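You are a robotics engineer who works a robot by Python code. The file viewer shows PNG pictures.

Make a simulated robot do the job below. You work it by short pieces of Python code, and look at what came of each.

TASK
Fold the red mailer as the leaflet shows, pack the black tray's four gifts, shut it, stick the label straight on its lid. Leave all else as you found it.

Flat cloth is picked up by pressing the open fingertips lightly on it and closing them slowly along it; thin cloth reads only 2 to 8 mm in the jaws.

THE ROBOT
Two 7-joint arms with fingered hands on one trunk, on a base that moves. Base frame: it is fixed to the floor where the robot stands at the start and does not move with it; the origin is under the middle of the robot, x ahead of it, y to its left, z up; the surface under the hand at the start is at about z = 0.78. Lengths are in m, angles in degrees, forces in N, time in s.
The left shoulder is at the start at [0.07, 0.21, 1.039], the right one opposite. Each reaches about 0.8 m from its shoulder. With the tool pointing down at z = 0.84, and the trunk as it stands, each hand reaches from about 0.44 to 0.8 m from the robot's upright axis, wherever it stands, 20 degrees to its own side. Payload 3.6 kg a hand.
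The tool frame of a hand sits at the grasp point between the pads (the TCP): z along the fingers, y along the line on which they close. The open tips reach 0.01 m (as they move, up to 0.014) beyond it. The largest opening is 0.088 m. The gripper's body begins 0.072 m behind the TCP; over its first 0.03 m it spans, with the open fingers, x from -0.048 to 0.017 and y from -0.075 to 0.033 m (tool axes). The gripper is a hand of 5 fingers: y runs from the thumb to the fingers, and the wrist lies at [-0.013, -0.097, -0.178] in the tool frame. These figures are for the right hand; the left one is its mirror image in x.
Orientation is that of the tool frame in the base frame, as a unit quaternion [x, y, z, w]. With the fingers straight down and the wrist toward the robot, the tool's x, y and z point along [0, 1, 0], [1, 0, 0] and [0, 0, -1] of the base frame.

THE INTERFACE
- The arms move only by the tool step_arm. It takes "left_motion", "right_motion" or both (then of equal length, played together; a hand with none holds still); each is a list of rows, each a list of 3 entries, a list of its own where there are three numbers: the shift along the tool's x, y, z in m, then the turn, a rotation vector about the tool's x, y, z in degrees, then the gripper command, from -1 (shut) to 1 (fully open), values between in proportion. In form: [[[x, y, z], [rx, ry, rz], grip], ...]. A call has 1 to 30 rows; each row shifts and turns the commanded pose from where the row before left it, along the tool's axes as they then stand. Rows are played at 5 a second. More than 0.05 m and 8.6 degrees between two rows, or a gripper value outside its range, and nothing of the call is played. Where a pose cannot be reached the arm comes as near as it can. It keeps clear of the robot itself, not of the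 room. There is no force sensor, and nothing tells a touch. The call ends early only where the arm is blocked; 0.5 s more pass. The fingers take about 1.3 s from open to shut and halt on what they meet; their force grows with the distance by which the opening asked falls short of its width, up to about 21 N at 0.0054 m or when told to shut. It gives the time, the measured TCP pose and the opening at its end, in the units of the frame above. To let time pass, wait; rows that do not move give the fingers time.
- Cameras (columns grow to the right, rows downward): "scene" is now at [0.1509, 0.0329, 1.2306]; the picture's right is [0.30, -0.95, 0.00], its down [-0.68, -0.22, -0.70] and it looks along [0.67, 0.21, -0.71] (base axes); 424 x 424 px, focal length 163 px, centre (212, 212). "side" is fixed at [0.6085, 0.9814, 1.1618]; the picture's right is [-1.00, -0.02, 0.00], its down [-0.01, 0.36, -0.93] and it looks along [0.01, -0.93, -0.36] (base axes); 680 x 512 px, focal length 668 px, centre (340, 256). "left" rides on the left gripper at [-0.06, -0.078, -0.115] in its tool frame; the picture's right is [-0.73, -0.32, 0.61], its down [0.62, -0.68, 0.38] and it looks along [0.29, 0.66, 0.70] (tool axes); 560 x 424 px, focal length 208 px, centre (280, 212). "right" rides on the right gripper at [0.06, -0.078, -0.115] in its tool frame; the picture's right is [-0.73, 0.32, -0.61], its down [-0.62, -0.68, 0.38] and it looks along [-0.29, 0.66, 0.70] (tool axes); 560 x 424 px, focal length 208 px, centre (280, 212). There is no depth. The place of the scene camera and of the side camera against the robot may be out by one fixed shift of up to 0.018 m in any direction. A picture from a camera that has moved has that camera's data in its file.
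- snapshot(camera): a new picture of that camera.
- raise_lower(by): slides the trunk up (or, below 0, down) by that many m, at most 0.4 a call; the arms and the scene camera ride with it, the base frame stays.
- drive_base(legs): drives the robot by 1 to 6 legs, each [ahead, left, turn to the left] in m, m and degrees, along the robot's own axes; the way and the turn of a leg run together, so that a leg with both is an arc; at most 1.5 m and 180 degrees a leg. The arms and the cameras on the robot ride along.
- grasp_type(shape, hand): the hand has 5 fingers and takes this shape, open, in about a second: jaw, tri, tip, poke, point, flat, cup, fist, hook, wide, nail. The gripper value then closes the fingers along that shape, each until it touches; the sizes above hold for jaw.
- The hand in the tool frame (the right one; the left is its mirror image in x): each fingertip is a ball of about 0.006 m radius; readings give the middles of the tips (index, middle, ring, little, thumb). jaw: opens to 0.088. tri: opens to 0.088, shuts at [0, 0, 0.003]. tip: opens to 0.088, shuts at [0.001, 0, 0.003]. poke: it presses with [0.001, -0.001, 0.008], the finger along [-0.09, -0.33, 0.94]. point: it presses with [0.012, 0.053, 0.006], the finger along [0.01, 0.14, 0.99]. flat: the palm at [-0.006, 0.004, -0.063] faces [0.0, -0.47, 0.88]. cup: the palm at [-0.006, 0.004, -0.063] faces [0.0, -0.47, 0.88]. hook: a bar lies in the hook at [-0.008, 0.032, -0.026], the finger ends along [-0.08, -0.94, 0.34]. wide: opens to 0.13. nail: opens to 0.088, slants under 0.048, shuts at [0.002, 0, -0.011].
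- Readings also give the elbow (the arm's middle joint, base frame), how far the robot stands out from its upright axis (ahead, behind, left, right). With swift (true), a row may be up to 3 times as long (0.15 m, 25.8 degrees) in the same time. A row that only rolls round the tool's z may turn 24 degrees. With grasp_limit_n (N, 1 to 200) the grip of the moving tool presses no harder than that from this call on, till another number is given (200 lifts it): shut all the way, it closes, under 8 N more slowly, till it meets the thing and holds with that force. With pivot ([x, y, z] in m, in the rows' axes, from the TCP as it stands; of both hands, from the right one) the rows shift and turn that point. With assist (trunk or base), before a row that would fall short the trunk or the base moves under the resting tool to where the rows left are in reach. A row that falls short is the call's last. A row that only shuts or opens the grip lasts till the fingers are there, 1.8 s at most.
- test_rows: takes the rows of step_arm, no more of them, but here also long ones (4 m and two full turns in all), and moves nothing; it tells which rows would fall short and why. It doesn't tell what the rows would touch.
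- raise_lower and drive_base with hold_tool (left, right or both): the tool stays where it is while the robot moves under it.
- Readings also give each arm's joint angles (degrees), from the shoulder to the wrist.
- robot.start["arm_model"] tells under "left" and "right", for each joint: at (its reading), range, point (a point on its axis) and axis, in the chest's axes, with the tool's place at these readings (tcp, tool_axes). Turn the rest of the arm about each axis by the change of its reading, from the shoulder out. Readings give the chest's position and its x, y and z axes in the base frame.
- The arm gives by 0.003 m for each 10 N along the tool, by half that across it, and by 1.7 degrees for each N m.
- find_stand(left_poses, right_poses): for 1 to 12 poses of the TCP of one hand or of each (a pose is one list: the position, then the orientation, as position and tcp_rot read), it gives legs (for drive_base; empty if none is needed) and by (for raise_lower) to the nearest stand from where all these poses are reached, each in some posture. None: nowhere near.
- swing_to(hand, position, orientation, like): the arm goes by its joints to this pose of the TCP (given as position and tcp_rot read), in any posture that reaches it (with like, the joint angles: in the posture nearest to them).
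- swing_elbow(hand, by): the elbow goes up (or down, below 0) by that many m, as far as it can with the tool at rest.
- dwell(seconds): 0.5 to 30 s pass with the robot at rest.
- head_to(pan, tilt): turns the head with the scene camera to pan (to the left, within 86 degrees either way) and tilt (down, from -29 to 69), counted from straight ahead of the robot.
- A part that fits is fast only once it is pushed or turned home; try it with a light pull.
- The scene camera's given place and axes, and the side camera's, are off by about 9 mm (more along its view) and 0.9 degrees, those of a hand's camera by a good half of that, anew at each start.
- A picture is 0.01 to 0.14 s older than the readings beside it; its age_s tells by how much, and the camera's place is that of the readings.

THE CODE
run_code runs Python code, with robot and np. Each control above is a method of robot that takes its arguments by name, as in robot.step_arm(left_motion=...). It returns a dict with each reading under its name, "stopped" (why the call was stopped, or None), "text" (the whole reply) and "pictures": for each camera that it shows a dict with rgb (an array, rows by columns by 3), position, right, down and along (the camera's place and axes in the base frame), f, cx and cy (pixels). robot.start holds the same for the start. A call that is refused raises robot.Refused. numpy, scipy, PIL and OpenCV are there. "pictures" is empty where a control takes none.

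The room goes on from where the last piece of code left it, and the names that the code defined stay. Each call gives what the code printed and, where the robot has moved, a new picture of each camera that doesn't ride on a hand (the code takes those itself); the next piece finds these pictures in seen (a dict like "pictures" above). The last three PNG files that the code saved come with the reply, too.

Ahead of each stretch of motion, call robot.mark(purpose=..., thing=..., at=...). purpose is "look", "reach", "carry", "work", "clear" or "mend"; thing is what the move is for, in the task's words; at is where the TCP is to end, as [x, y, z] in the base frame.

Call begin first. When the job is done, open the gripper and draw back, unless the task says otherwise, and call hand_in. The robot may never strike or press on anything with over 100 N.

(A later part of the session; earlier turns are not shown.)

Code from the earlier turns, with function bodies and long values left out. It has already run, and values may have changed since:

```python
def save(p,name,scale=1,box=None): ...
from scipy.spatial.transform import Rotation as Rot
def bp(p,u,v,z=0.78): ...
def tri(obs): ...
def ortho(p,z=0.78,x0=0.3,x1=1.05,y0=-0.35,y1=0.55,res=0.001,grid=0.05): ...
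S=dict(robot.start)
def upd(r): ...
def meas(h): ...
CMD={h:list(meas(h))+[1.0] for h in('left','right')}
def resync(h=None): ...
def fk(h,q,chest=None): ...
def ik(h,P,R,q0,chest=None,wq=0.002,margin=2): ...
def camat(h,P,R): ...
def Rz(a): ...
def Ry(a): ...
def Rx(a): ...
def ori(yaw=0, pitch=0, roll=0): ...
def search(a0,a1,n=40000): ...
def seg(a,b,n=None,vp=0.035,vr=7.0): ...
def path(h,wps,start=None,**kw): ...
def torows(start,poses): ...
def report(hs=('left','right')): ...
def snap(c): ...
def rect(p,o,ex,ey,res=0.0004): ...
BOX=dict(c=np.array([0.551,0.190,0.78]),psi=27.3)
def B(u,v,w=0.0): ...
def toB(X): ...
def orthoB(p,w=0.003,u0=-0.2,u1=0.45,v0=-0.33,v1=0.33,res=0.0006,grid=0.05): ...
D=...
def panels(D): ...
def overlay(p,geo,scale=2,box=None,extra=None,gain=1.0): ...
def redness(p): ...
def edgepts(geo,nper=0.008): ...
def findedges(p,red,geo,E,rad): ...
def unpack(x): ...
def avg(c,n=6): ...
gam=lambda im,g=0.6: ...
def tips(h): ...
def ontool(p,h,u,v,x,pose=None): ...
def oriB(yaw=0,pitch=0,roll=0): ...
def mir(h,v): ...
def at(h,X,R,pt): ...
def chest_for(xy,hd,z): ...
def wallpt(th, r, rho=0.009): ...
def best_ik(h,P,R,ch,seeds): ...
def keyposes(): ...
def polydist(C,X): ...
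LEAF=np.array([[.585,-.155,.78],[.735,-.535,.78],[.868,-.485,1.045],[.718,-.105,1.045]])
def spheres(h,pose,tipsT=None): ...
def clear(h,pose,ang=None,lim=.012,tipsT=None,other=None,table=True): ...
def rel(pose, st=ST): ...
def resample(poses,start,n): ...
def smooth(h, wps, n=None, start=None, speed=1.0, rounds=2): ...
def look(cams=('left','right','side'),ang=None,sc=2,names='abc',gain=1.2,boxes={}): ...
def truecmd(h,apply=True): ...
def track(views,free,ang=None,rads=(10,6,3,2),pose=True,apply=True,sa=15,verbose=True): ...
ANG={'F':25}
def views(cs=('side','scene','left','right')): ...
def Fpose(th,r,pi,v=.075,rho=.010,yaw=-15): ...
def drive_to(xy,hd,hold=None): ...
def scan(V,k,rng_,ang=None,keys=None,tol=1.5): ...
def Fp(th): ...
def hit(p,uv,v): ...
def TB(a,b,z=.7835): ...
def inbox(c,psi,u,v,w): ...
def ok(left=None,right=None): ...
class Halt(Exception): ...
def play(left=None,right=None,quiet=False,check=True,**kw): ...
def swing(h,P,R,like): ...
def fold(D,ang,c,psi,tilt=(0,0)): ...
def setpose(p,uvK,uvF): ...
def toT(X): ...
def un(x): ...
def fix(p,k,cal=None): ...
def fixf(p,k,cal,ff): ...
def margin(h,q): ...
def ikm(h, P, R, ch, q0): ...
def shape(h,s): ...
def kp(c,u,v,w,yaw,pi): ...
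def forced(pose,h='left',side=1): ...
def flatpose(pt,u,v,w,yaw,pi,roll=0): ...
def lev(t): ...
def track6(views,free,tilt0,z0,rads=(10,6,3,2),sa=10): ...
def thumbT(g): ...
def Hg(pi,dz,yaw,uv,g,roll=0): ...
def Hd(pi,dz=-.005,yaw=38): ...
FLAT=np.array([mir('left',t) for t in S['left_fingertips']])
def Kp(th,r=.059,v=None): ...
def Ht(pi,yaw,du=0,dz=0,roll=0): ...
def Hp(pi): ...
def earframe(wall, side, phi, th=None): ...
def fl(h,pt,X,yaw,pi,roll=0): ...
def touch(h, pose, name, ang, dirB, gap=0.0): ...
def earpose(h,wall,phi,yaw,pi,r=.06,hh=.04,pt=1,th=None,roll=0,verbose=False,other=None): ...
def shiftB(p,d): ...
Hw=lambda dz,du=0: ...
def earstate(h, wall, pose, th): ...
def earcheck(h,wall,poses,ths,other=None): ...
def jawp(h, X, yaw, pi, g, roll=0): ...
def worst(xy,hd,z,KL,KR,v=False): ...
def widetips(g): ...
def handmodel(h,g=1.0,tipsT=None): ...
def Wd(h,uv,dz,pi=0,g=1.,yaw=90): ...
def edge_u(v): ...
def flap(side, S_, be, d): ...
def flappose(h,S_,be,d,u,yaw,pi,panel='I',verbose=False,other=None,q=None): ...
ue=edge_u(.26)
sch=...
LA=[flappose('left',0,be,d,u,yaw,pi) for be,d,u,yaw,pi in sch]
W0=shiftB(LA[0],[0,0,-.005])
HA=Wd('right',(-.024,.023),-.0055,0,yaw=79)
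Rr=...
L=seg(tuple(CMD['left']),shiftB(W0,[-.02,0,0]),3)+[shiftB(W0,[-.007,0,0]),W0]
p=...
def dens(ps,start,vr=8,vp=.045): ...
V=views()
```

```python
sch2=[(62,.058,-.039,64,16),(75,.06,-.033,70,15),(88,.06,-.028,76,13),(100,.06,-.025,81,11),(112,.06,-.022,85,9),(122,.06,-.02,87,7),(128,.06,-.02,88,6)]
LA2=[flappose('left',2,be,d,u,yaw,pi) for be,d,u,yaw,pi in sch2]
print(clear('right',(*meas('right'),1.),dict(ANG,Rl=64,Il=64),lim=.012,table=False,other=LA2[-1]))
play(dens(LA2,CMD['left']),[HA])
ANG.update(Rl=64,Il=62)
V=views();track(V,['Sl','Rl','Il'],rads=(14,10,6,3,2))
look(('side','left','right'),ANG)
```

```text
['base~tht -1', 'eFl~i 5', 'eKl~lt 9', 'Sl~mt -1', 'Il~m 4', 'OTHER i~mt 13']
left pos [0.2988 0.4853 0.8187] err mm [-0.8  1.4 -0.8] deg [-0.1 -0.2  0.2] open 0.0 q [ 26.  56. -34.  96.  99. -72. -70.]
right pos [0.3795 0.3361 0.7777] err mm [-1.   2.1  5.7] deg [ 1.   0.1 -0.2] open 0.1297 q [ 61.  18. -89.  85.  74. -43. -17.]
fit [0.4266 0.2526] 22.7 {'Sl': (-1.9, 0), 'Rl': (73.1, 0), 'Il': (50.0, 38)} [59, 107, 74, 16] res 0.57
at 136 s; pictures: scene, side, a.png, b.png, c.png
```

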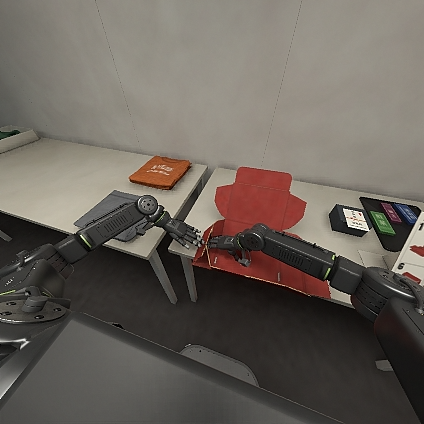

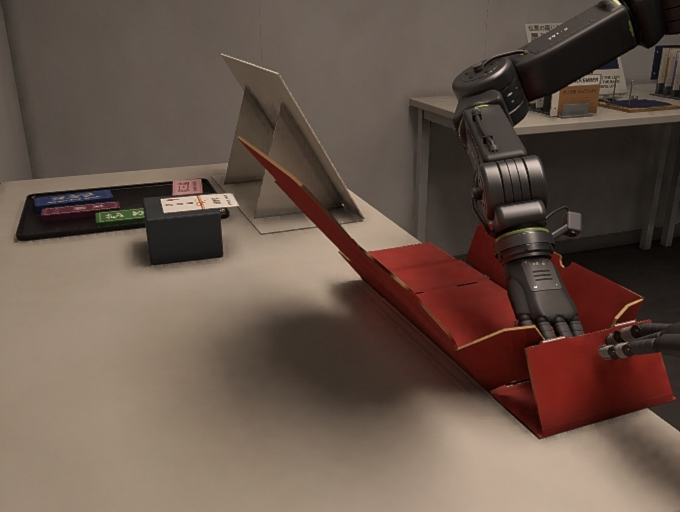

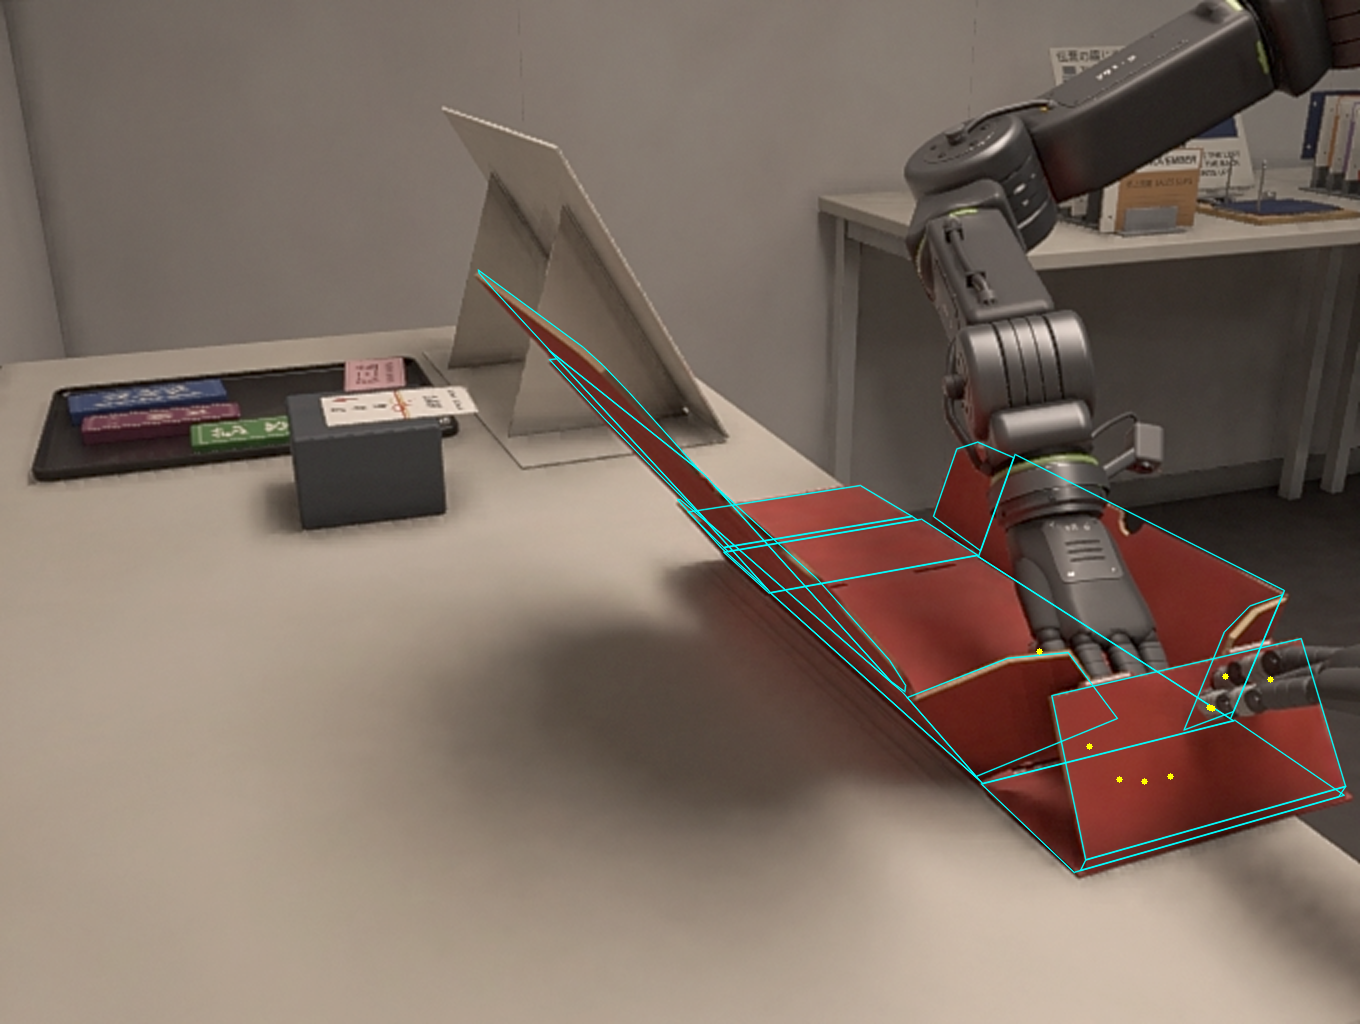

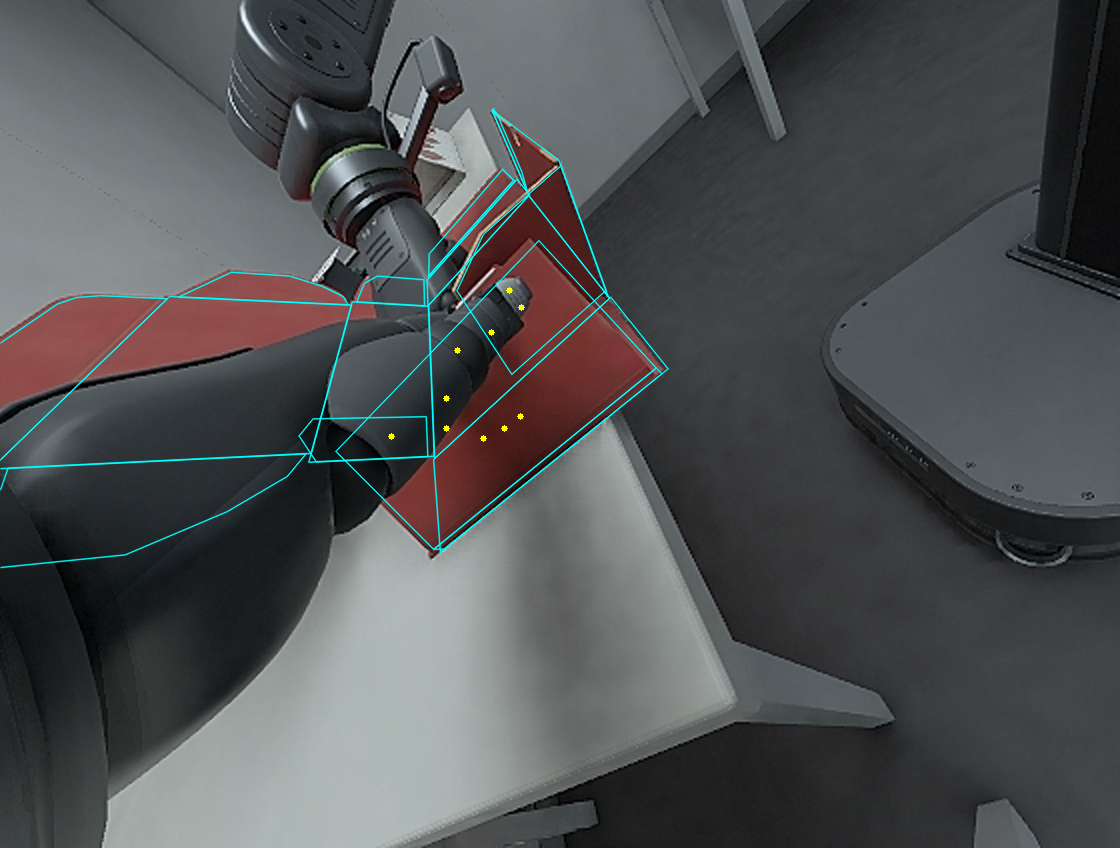

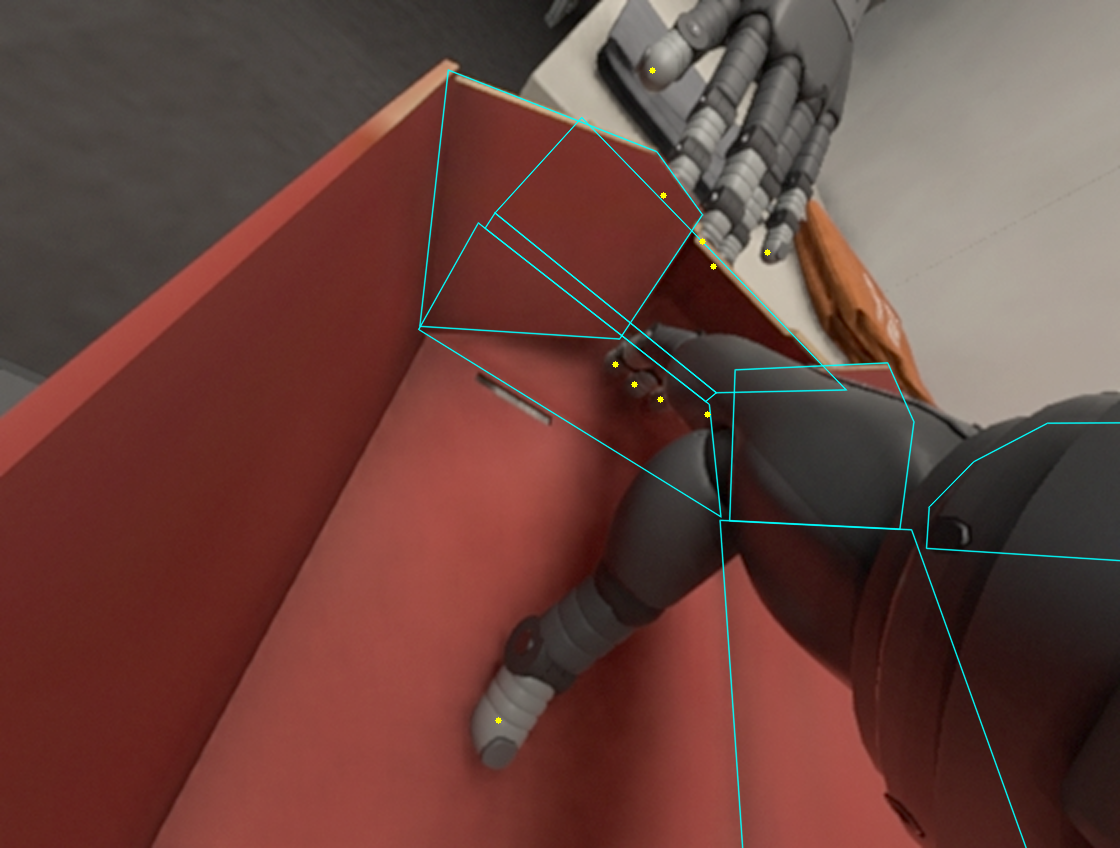

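```python
p=avg('left',6);save(gam(p['rgb'],.6),'a.png',9,(280,120,350,220))
p=avg('side',6);save(gam(p['rgb'],.6),'b.png',9,(490,370,590,450))
BOX['c'][:2]=[.4247,.2548];BOX['psi']=21.7
track(V,['Sl','Rl','Il','K','F'],rads=(4,3,2))
```

```text
fit [0.4278 0.2529] 22.7 {'Sl': (-0.8, 0), 'Rl': (61.6, 0), 'Il': (60.5, 38), 'K': (52.2, 0), 'F': (71.1, 40)} [57, 105, 77, 18] res 0.57
at 136 s; pictures: a.png, b.png
```

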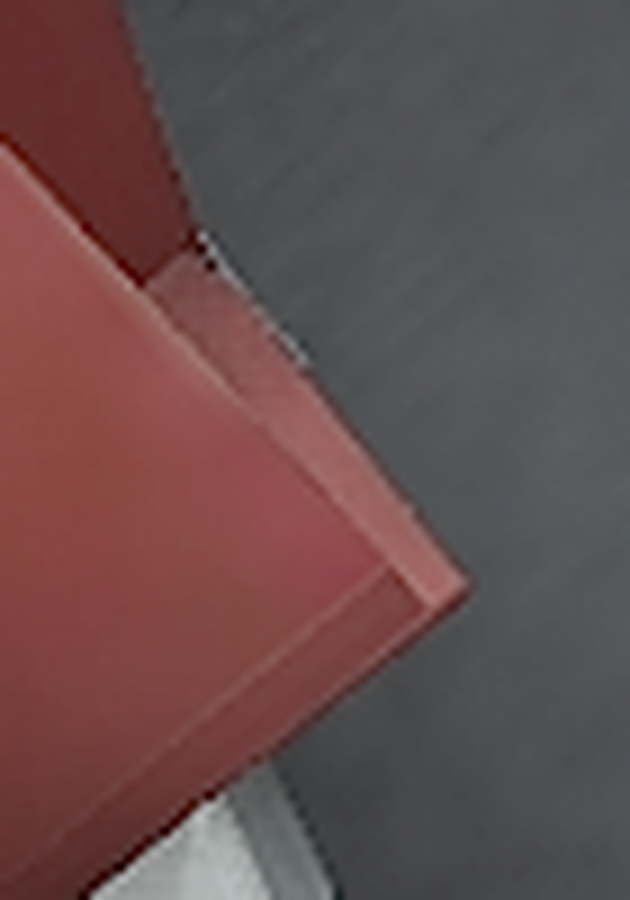

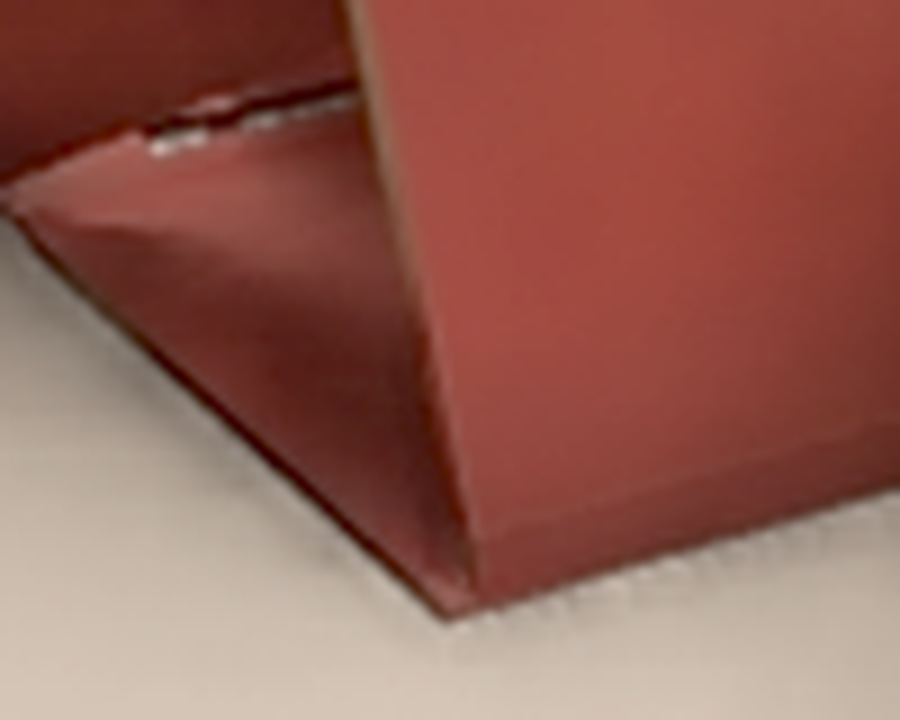

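```python
BOX['c'][:2]=[.4255,.2543];BOX['psi']=22.0
ANG.update(Sl=0,Rl=42,Il=18,F=71.5,K=51.5,eKl=62)
def flappose(h,S_,be,d,u,yaw,pi,panel='I',verbose=False,other=None,fr=.7):
    side=1 if h=='left' else -1;k=h[0];ang=dict(ANG,**{'S'+k:S_,'R'+k:be*fr,'I'+k:be*(1-fr)})
    if panel=='I': X,n=flap(side,S_,be,d)
    else: s=np.radians(S_);X=np.array([0,side*(D['a']+d*np.cos(s)),d*np.sin(s)]);n=np.array([0,side*np.sin(s),-np.cos(s)])
    p=fl(h,1,X+n*.009+[u,0,0],-side*yaw,pi);p,nm,s,c=touch(h,p,panel+k,ang,-n)
    if verbose:
        q_,e=ikm(h,p[0],p[1],None,np.array(S[h+'_joint angles'],float))
        print(S_,be,'by',nm,'shift %.0f'%(s*1000),toB(c).round(3),[x for x in clear(h,p,ang,lim=.008,other=other) if not x.startswith(panel+k)],q_.round(),round(e,1))
    return p
HB=Wd('right',(-.012,-.036),-.0065,0,yaw=84)
print(clear('right',HB,dict(ANG,Sl=90,eKl=100,eFl=95),lim=.015,table=False))
ue=edge_u(.19);print(ue)
sch=[(0,.050,ue-.015,30,21),(10,.050,ue-.015,30,21),(20,.051,ue-.015,31,21),(30,.053,ue-.013,36,21),(41,.056,-.058,45,20),(52,.060,-.049,54,19),(63,.062,-.041,62,18),(74,.063,-.035,69,17),(84,.063,-.031,74,16)]
LS=[flappose('left',s,60,d,u,yaw,pi,panel='S',verbose=True,other=HB) for s,d,u,yaw,pi in sch]
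W0=shiftB(LS[0],[0,0,-.005])
back=[flappose('left',0,be,.06,u,yaw,pi) for be,u,yaw,pi in [(110,-.023,84,9),(90,-.030,77,12),(70,-.040,69,15)]]
tr=smooth('left',[fl('left',1,(-.062,.262,.045),-60,17),fl('left',1,(-.125,.245,.020),-44,19),shiftB(W0,[-.045,.01,-.002]),shiftB(W0,[-.012,0,0]),W0],start=back[-1])
for p in tr: print(toB(p[0]+p[1]@mir('left',FLAT[1])).round(3),clear('left',p,ANG,lim=.012))
```

```text
['base~it -8', 'eFl~i 10', 'eKl~m 12', 'Sl~m 12']
-0.05500000000000001
0 60 by m shift -18 [-0.085  0.184 -0.009] [] [ -7.  64. -54. 120. 134.  26. -89.] 0.0
10 60 by m shift -16 [-0.085  0.188  0.001] [] [ -6.  67. -55. 122. 135.  27. -89.] 0.0
20 60 by m shift -13 [-0.085  0.19   0.013] ['Rl~m 6', 'table~rt 6'] [ -5.  69. -56. 124. 136.  26. -89.] 0.0
30 60 by m shift -11 [-0.088  0.196  0.031] ['Rl~m 3', 'table~rt 7'] [  0.  73. -59. 124. 135.  21. -86.] 0.0
41 60 by i shift -14 [-0.083  0.182  0.037] ['Rl~i 4'] [-28.  56. -12. 121.  69. -20. -33.] 0.0
52 60 by i shift -8 [-0.074  0.18   0.054] ['Rl~i 1', 'Il~i 7'] [ -8.  71. -32. 118.  95. -16. -50.] 0.0
63 60 by it shift -2 [-0.064  0.168  0.063] ['eFl~mt 5', 'Rl~it 1', 'Il~i 6'] [ -3.  66. -27. 115. 100. -31. -57.] 0.0
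74 60 by mt shift -0 [-0.035  0.152  0.058] ['eFl~mt -7', 'Rl~it 4'] [  4.  62. -27. 111. 101. -43. -60.] 0.0
84 60 by mt shift -0 [-0.031  0.141  0.062] ['eFl~it -7', 'Rl~mt 6'] [ 10.  59. -30. 108. 100. -50. -62.] 0.0
[-0.058  0.255  0.047] ['Il~i 9']
[-0.083  0.256  0.036] []
[-0.109  0.248  0.025] []
[-0.121  0.23   0.007] []
[-0.118  0.207 -0.014] []
[-0.106  0.183 -0.032] []
[-0.07   0.175 -0.032] ['Sl~m 4']
at 136 s; pictures: none, as the robot has not moved
```

```python
sch=[(0,.045,ue-.015,30,21),(10,.045,ue-.015,30,21),(20,.045,ue-.015,31,21),(30,.046,ue-.013,36,21),(41,.050,-.057,46,20),(52,.055,-.047,56,19),(63,.058,-.039,64,18),(74,.060,-.033,71,17),(84,.061,-.030,76,16)]
W0=shiftB(flappose('left',0,60,*sch[0][1:],panel='S'),[0,0,-.005])
tr=smooth('left',[fl('left',1,(-.062,.264,.045),-60,17),fl('left',1,(-.125,.245,.020),-44,19),shiftB(W0,[-.045,.01,-.002]),shiftB(W0,[-.022,0,0])],start=back[-1])+[shiftB(W0,[-.008,0,0]),W0]
L=dens(back,CMD['left'])+tr
up=(meas('right')[0]+[0,0,.010],HA[1],1.)
Rr=[HA]*4+[up]+seg(up,Wd('right',(-.012,-.036),.010,0,yaw=84),3)+[Wd('right',(-.012,-.036),.001,0,yaw=84),HB]
for p in Rr[4:]: print(clear('right',p,ANG,lim=.005,table=False))
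robot.mark(purpose='reach',thing='left side wall of the red mailer',at=W0[0].tolist())
play(L,Rr)
V=views();track(V,['Rl','Il','K','F'],rads=(14,10,6,3,2))
print([toB(t).round(4) for t in tips('left')],edge_u(.19))
look(('side','left','right'),ANG)
```

```text
['eKl~lt 3']
[]
[]
[]
['base~mt -0']
['base~it -8']
left pos [0.221  0.389  0.7043] err mm [ 1.8  0.8 -0.2] deg [-0.1 -0.2 -0.2] open 0.0 q [ -16.   58.  -42.  118.  141.   21. -102.]
right pos [0.4077 0.2838 0.775 ] err mm [-0.9  0.3  4. ] deg [ 0.8 -0.1  0.1] open 0.1298 q [ 60.  26. -86.  87.  83. -45. -32.]
fit [0.4274 0.2556] 22.4 {'Rl': (52.2, 0), 'Il': (2.1, 45), 'K': (51.6, 0), 'F': (71.6, 38)} [53, 121, 45, 37] res 0.47
[array([-0.086 ,  0.1583, -0.0286]), array([-0.069 ,  0.1698, -0.0318]), array([-0.0679,  0.1908, -0.0354]), array([-0.0746,  0.2179, -0.0273]), array([-0.1315,  0.1575, -0.0245])] -0.056
at 140 s; pictures: scene, side, a.png, b.png, c.png
```

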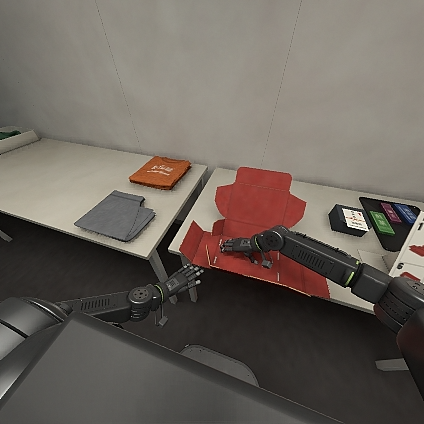

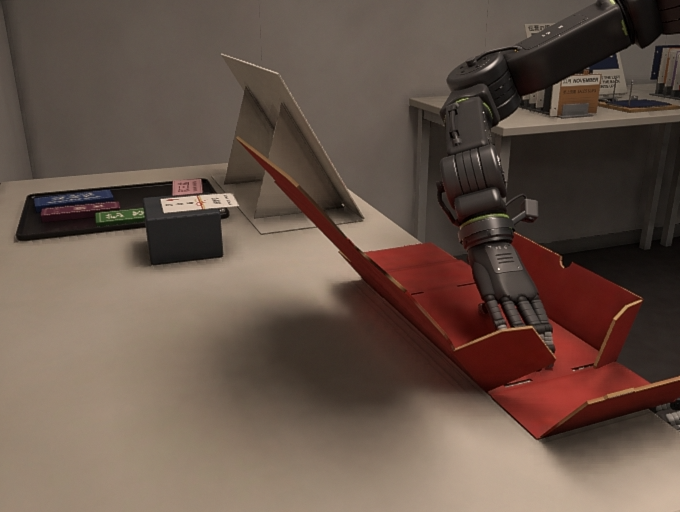

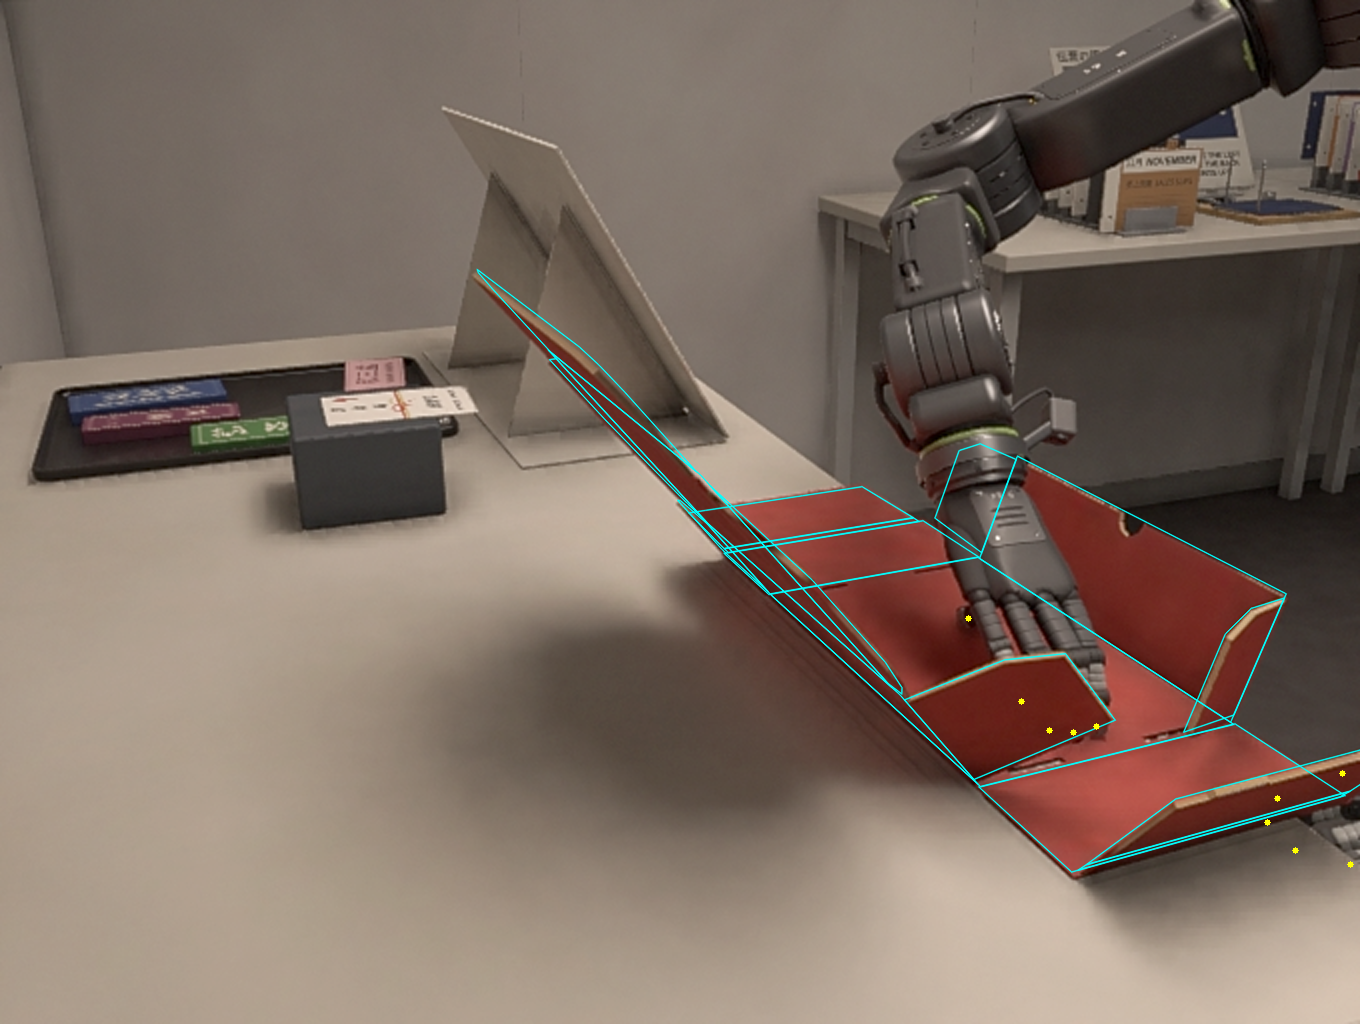

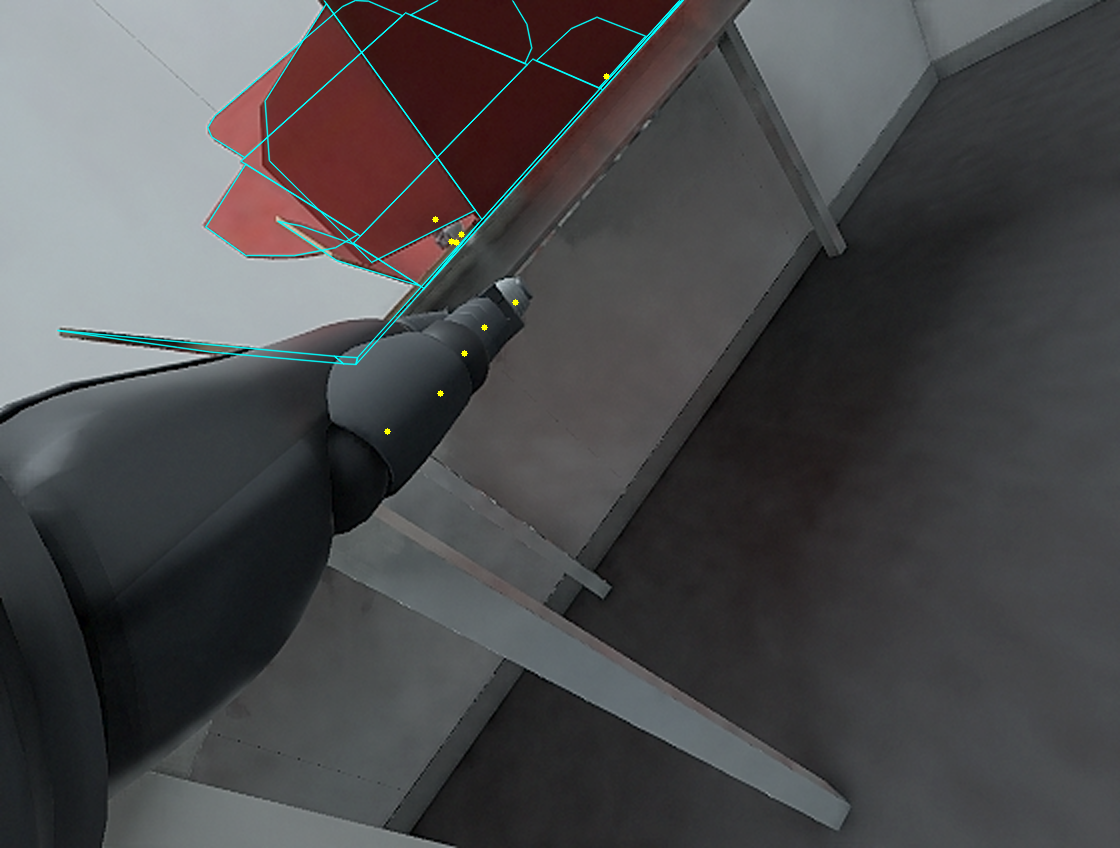

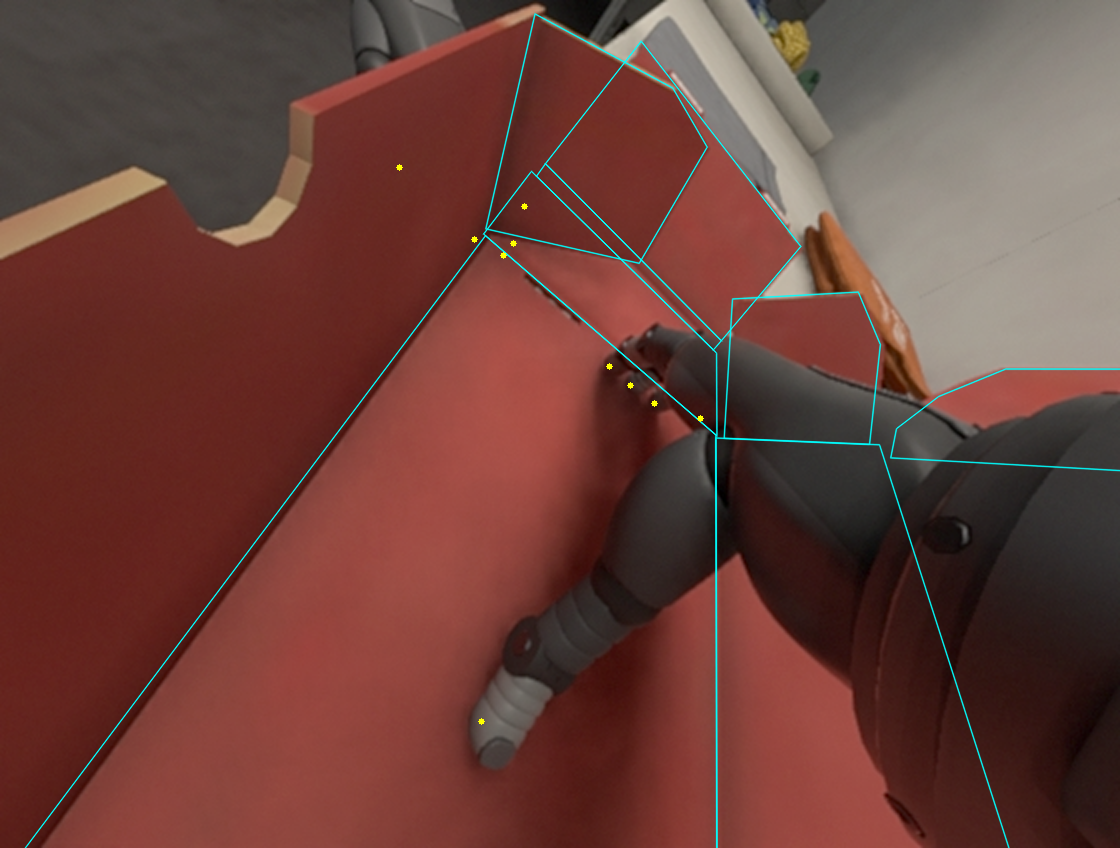

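```python
ANG.update(Rl=38,Il=16)
BOX['c'][:2]=[.4262,.2548];BOX['psi']=22.2
sch=sch+[(90,.061,-.028,79,15)]
LS=[flappose('left',s,54,d,u,yaw,pi,panel='S') for s,d,u,yaw,pi in sch]
print(clear('right',HB,dict(ANG,Sl=90,eKl=105,eFl=95),lim=.015,table=False,other=LS[-1]))
L=dens(LS[1:],CMD['left'])
print(ok(L,[HB]))
robot.mark(purpose='work',thing='left side wall of the red mailer',at=LS[-1][0].tolist())
play(L,[HB])
ANG.update(Sl=88,eKl=100,eFl=92)
V=views();track(V,['Sl','Rl','Il','K','F'],rads=(14,10,6,3,2))
look(('side','left','right'),ANG)
```

```text
['base~it -8', 'eFl~i 9', 'eKl~m 10', 'Sl~m 12', 'OTHER i~mt 36']
OK
left pos [0.2979 0.4354 0.8038] err mm [ 0.4  3.1 -1.7] deg [ 0.3 -0.1  0.2] open 0.0 q [ 60.  68. -92. 104. 129. -34. -79.]
right pos [0.41   0.286  0.7751] err mm [1.4 2.5 4.1] deg [ 0.9  0.1 -0.3] open 0.1297 q [ 61.  26. -87.  87.  84. -44. -32.]
fit [0.4276 0.2555] 21.8 {'Sl': (84.4, 0), 'Rl': (51.3, 0), 'Il': (-8.4, 62), 'K': (51.9, 0), 'F': (68.0, 21)} [56, 97, 53, 24] res 0.43
at 143 s; pictures: scene, side, a.png, b.png, c.png
```

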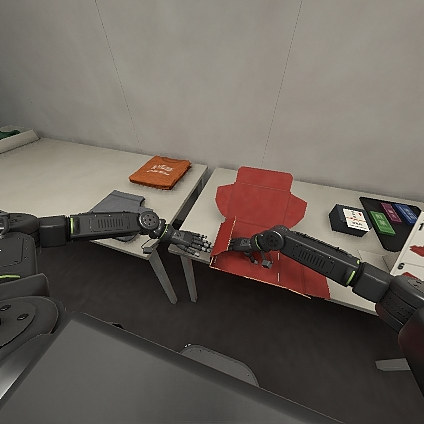

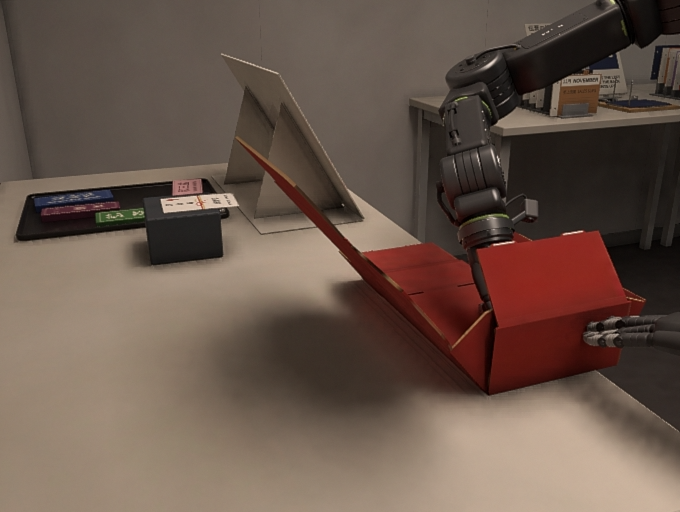

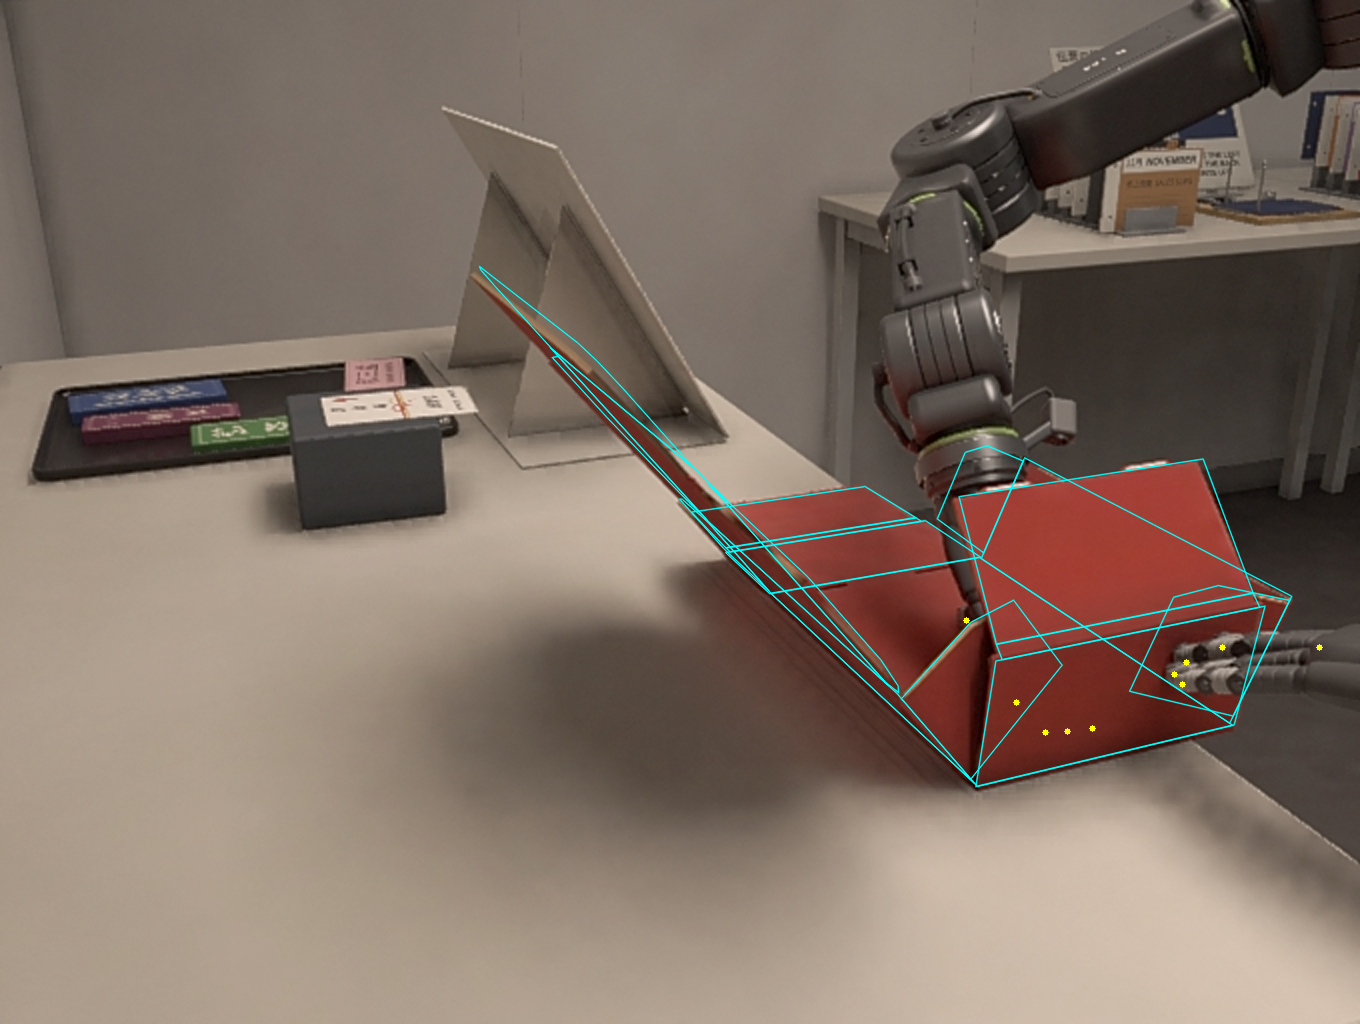

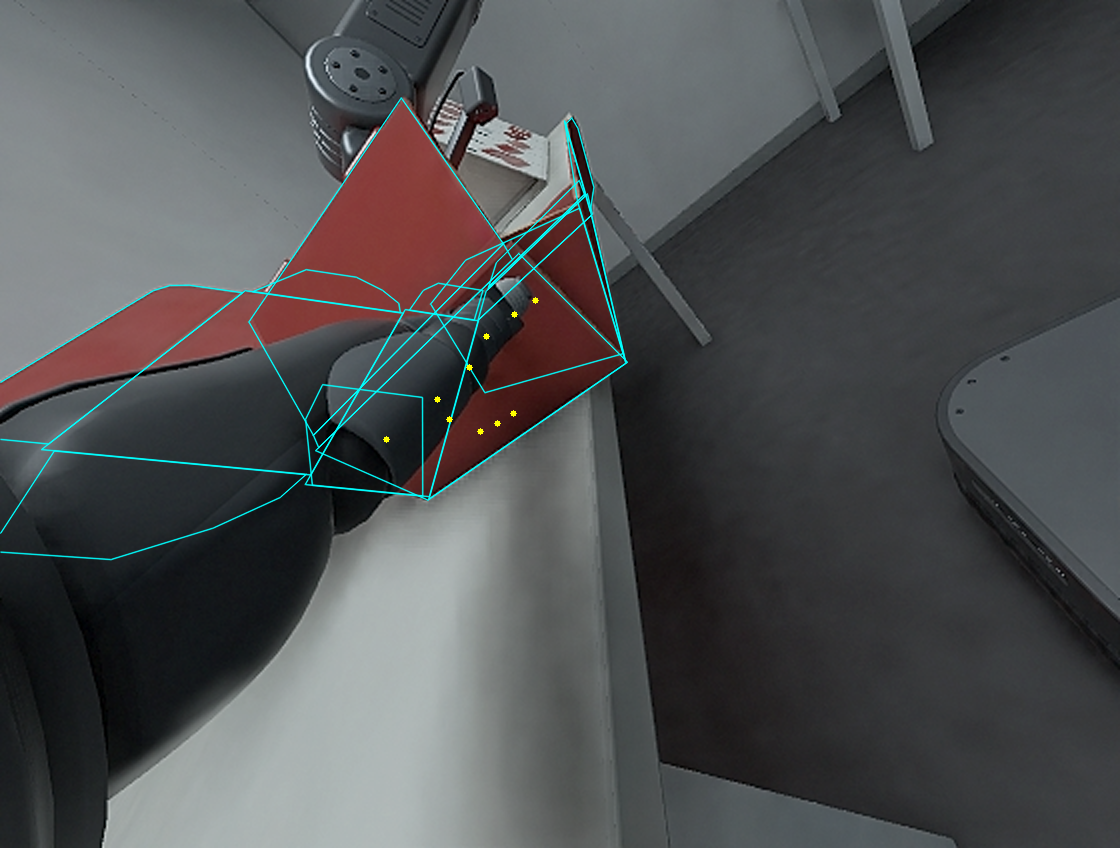

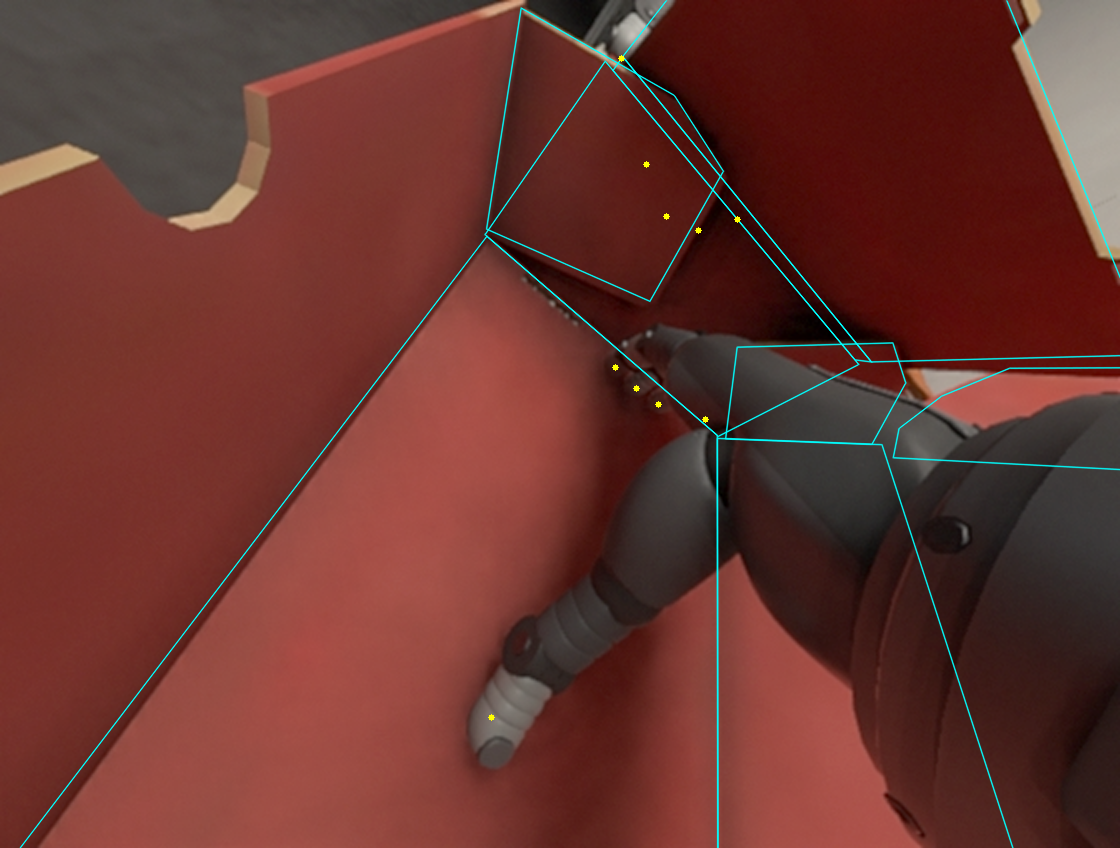

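```python
BOX['c'][:2]=[.4274,.2553];BOX['psi']=22.0
print('leaf',[toB(x).round(3) for x in LEAF])
def Rfrom(y,z):
    z=np.array(z,float);z/=np.linalg.norm(z);y=np.array(y,float);y-=z*(y@z);y/=np.linalg.norm(y)
    return Rz(BOX['psi'])@np.c_[np.cross(y,z),y,z]
def lidpt(K_,s,v):  # point on the lid's plane, s from the back wall's crease
    t=np.radians(K_);return np.array([D['b']+s*np.cos(t),v,s*np.sin(t)]),np.array([np.sin(t),0,-np.cos(t)]),np.array([np.cos(t),0,np.sin(t)])
def lidhand(K_,s,v,skew,tw,down,off=0,g=1.):
    # tool z toward +v, skewed toward +u; tw = the wall angle to which the closing axis is normal
    X,n,a=lidpt(K_,s,v);_,n2,a2=lidpt(tw,s,v);sk=np.radians(skew);dn=np.radians(down)
    z=np.array([0,1,0])*np.cos(dn)-a2*np.sin(dn);R=Rfrom(n2*np.cos(sk)-z*np.sin(sk),z*np.cos(sk)+n2*np.sin(sk))
    return (B(*(X+n*off)),R,g)
def jawt(h,vw,u,yaw,pi,sp):  # thumb tip at (v,w); sp = distance between tip centres
    side=1 if h=='left' else -1;g=(sp-.013)/.0875*2-1;R=oriB(-side*yaw,pi);return (at(h,B(u,side*vw[0],vw[1]),R,thumbT(g)),R,g)
KL2=[jawt('left',(.255,.051),-.02,75,46,.09),jawt('left',(.155,.051),-.01,82,46,.09),jawt('left',(.134,.05),-.005,88,38,.09),jawt('left',(.134,.05),-.005,90,25,.08),jawt('left',(.134,.02),-.005,90,0,.03)]
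KR2=[lidhand(51,.17,-.21,35,75,0),lidhand(51,.17,-.165,35,75,0),lidhand(70,.175,-.16,20,80,0,-.02),lidhand(90,.18,-.15,0,90,0)]
ch0=np.array(S['chest position'])
for du,dv,hd in [(0,0,21),(.06,0,21),(.06,.04,21),(.1,0,21)]:
    xy=ch0[:2]+(Rz(21)@[du,dv,0])[:2];print(du,dv,hd)
    ch=chest_for(xy,hd,ch0[2])
    for h,K_,q in(('left',KL2,np.array([60,68,-92,104,100,-50,-50.])),('right',KR2,np.array([45,25,-40,80,20,-30,-40.]))):
        for p in K_:
            q,e=ikm(h,p[0],p[1],ch,q);print(' ',h,q.round(),round(e,1),margin(h,q).min().round())
```

```text
leaf [array([-0.008, -0.439, -0.003]), array([-0.011, -0.848, -0.003]), array([ 0.131, -0.851,  0.261]), array([ 0.134, -0.443,  0.261])]
0 0 21
  left [ 13.  53. -25.  89. 141. -59. -95.] 0.0 22.0
  left [ 23.  43. -36.  90. 131. -56. -88.] 0.0 25.0
  left [ 34.  43. -47.  89. 126. -56. -83.] 0.0 25.0
  left [ 41.  44. -54.  92. 113. -56. -70.] 0.0 25.0
  left [ 57.  43. -75.  94.  94. -56. -51.] 0.0 25.0
  right [ 23.   8.  10.  83.  49. -44.  50.] 0.0 31.0
  right [ 22.   3.   8.  86.  41. -43.  54.] 0.0 26.0
  right [ 17.   8.  10.  96.  64. -54.  43.] 0.0 27.0
  right [ 18.  22.  -0.  88. 101. -56.  19.] 0.0 25.0
0.06 0 21
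  left [ -5.  56. -12. 101. 140. -57. -95.] 0.0 24.0
  left [  9.  47. -27. 104. 127. -53. -86.] 0.0 28.0
  left [ 19.  45. -35. 104. 117. -55. -76.] 0.0 26.0
  left [ 27.  47. -43. 107. 104. -56. -63.] 0.0 25.0
  left [ 47.  49. -69. 108.  85. -56. -42.] 0.0 25.0
  right [ 12.  10.  10.  98.  48. -45.  57.] 0.0 33.0
  right [ 11.   4.   7. 101.  40. -45.  60.] 0.0 27.0
  right [  6.  11.  10. 110.  65. -53.  49.] 0.0 28.0
  right [  6.  23.   5. 102. 100. -56.  23.] 0.0 25.0
0.06 0.04 21
  left [ -1.  56. -20. 106. 139. -49. -95.] 0.0 25.0
  left [ 14.  46. -35. 106. 126. -46. -84.] 0.0 35.0
  left [ 24.  43. -44. 105. 115. -48. -73.] 0.0 33.0
  left [ 32.  44. -51. 107. 101. -51. -58.] 0.0 30.0
  left [ 49.  43. -72. 108.  80. -56. -36.] 0.0 25.0
  right [ 12.  17.  10.  95.  56. -44.  55.] 0.0 37.0
  right [ 11.  11.   8.  99.  47. -44.  59.] 0.0 34.0
  right [  5.  16.  13. 107.  72. -53.  46.] 0.0 28.0
  right [  6.  29.   6.  98. 109. -56.  19.] 0.0 25.0
0.1 0 21
  left [-18.  56.  -3. 108. 139. -56. -96.] 0.0 25.0
  left [ -1.  48. -21. 112. 125. -52. -85.] 0.0 29.0
  left [  9.  47. -30. 112. 114. -54. -75.] 0.0 27.0
  left [ 17.  49. -36. 115.  99. -56. -60.] 0.0 25.0
  left [ 41.  53. -66. 117.  79. -56. -37.] 0.0 25.0
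  right [  5.  10.  12. 107.  48. -47.  58.] 0.0 33.0
  right [  4.   4.   8. 110.  40. -47.  61.] 0.0 27.0
  right [ -2.  11.  12. 118.  65. -54.  50.] 0.0 26.0
  right [ -2.  23.   8. 110. 100. -56.  24.] 0.0 25.0
at 143 s; pictures: none, as the robot has not moved
```

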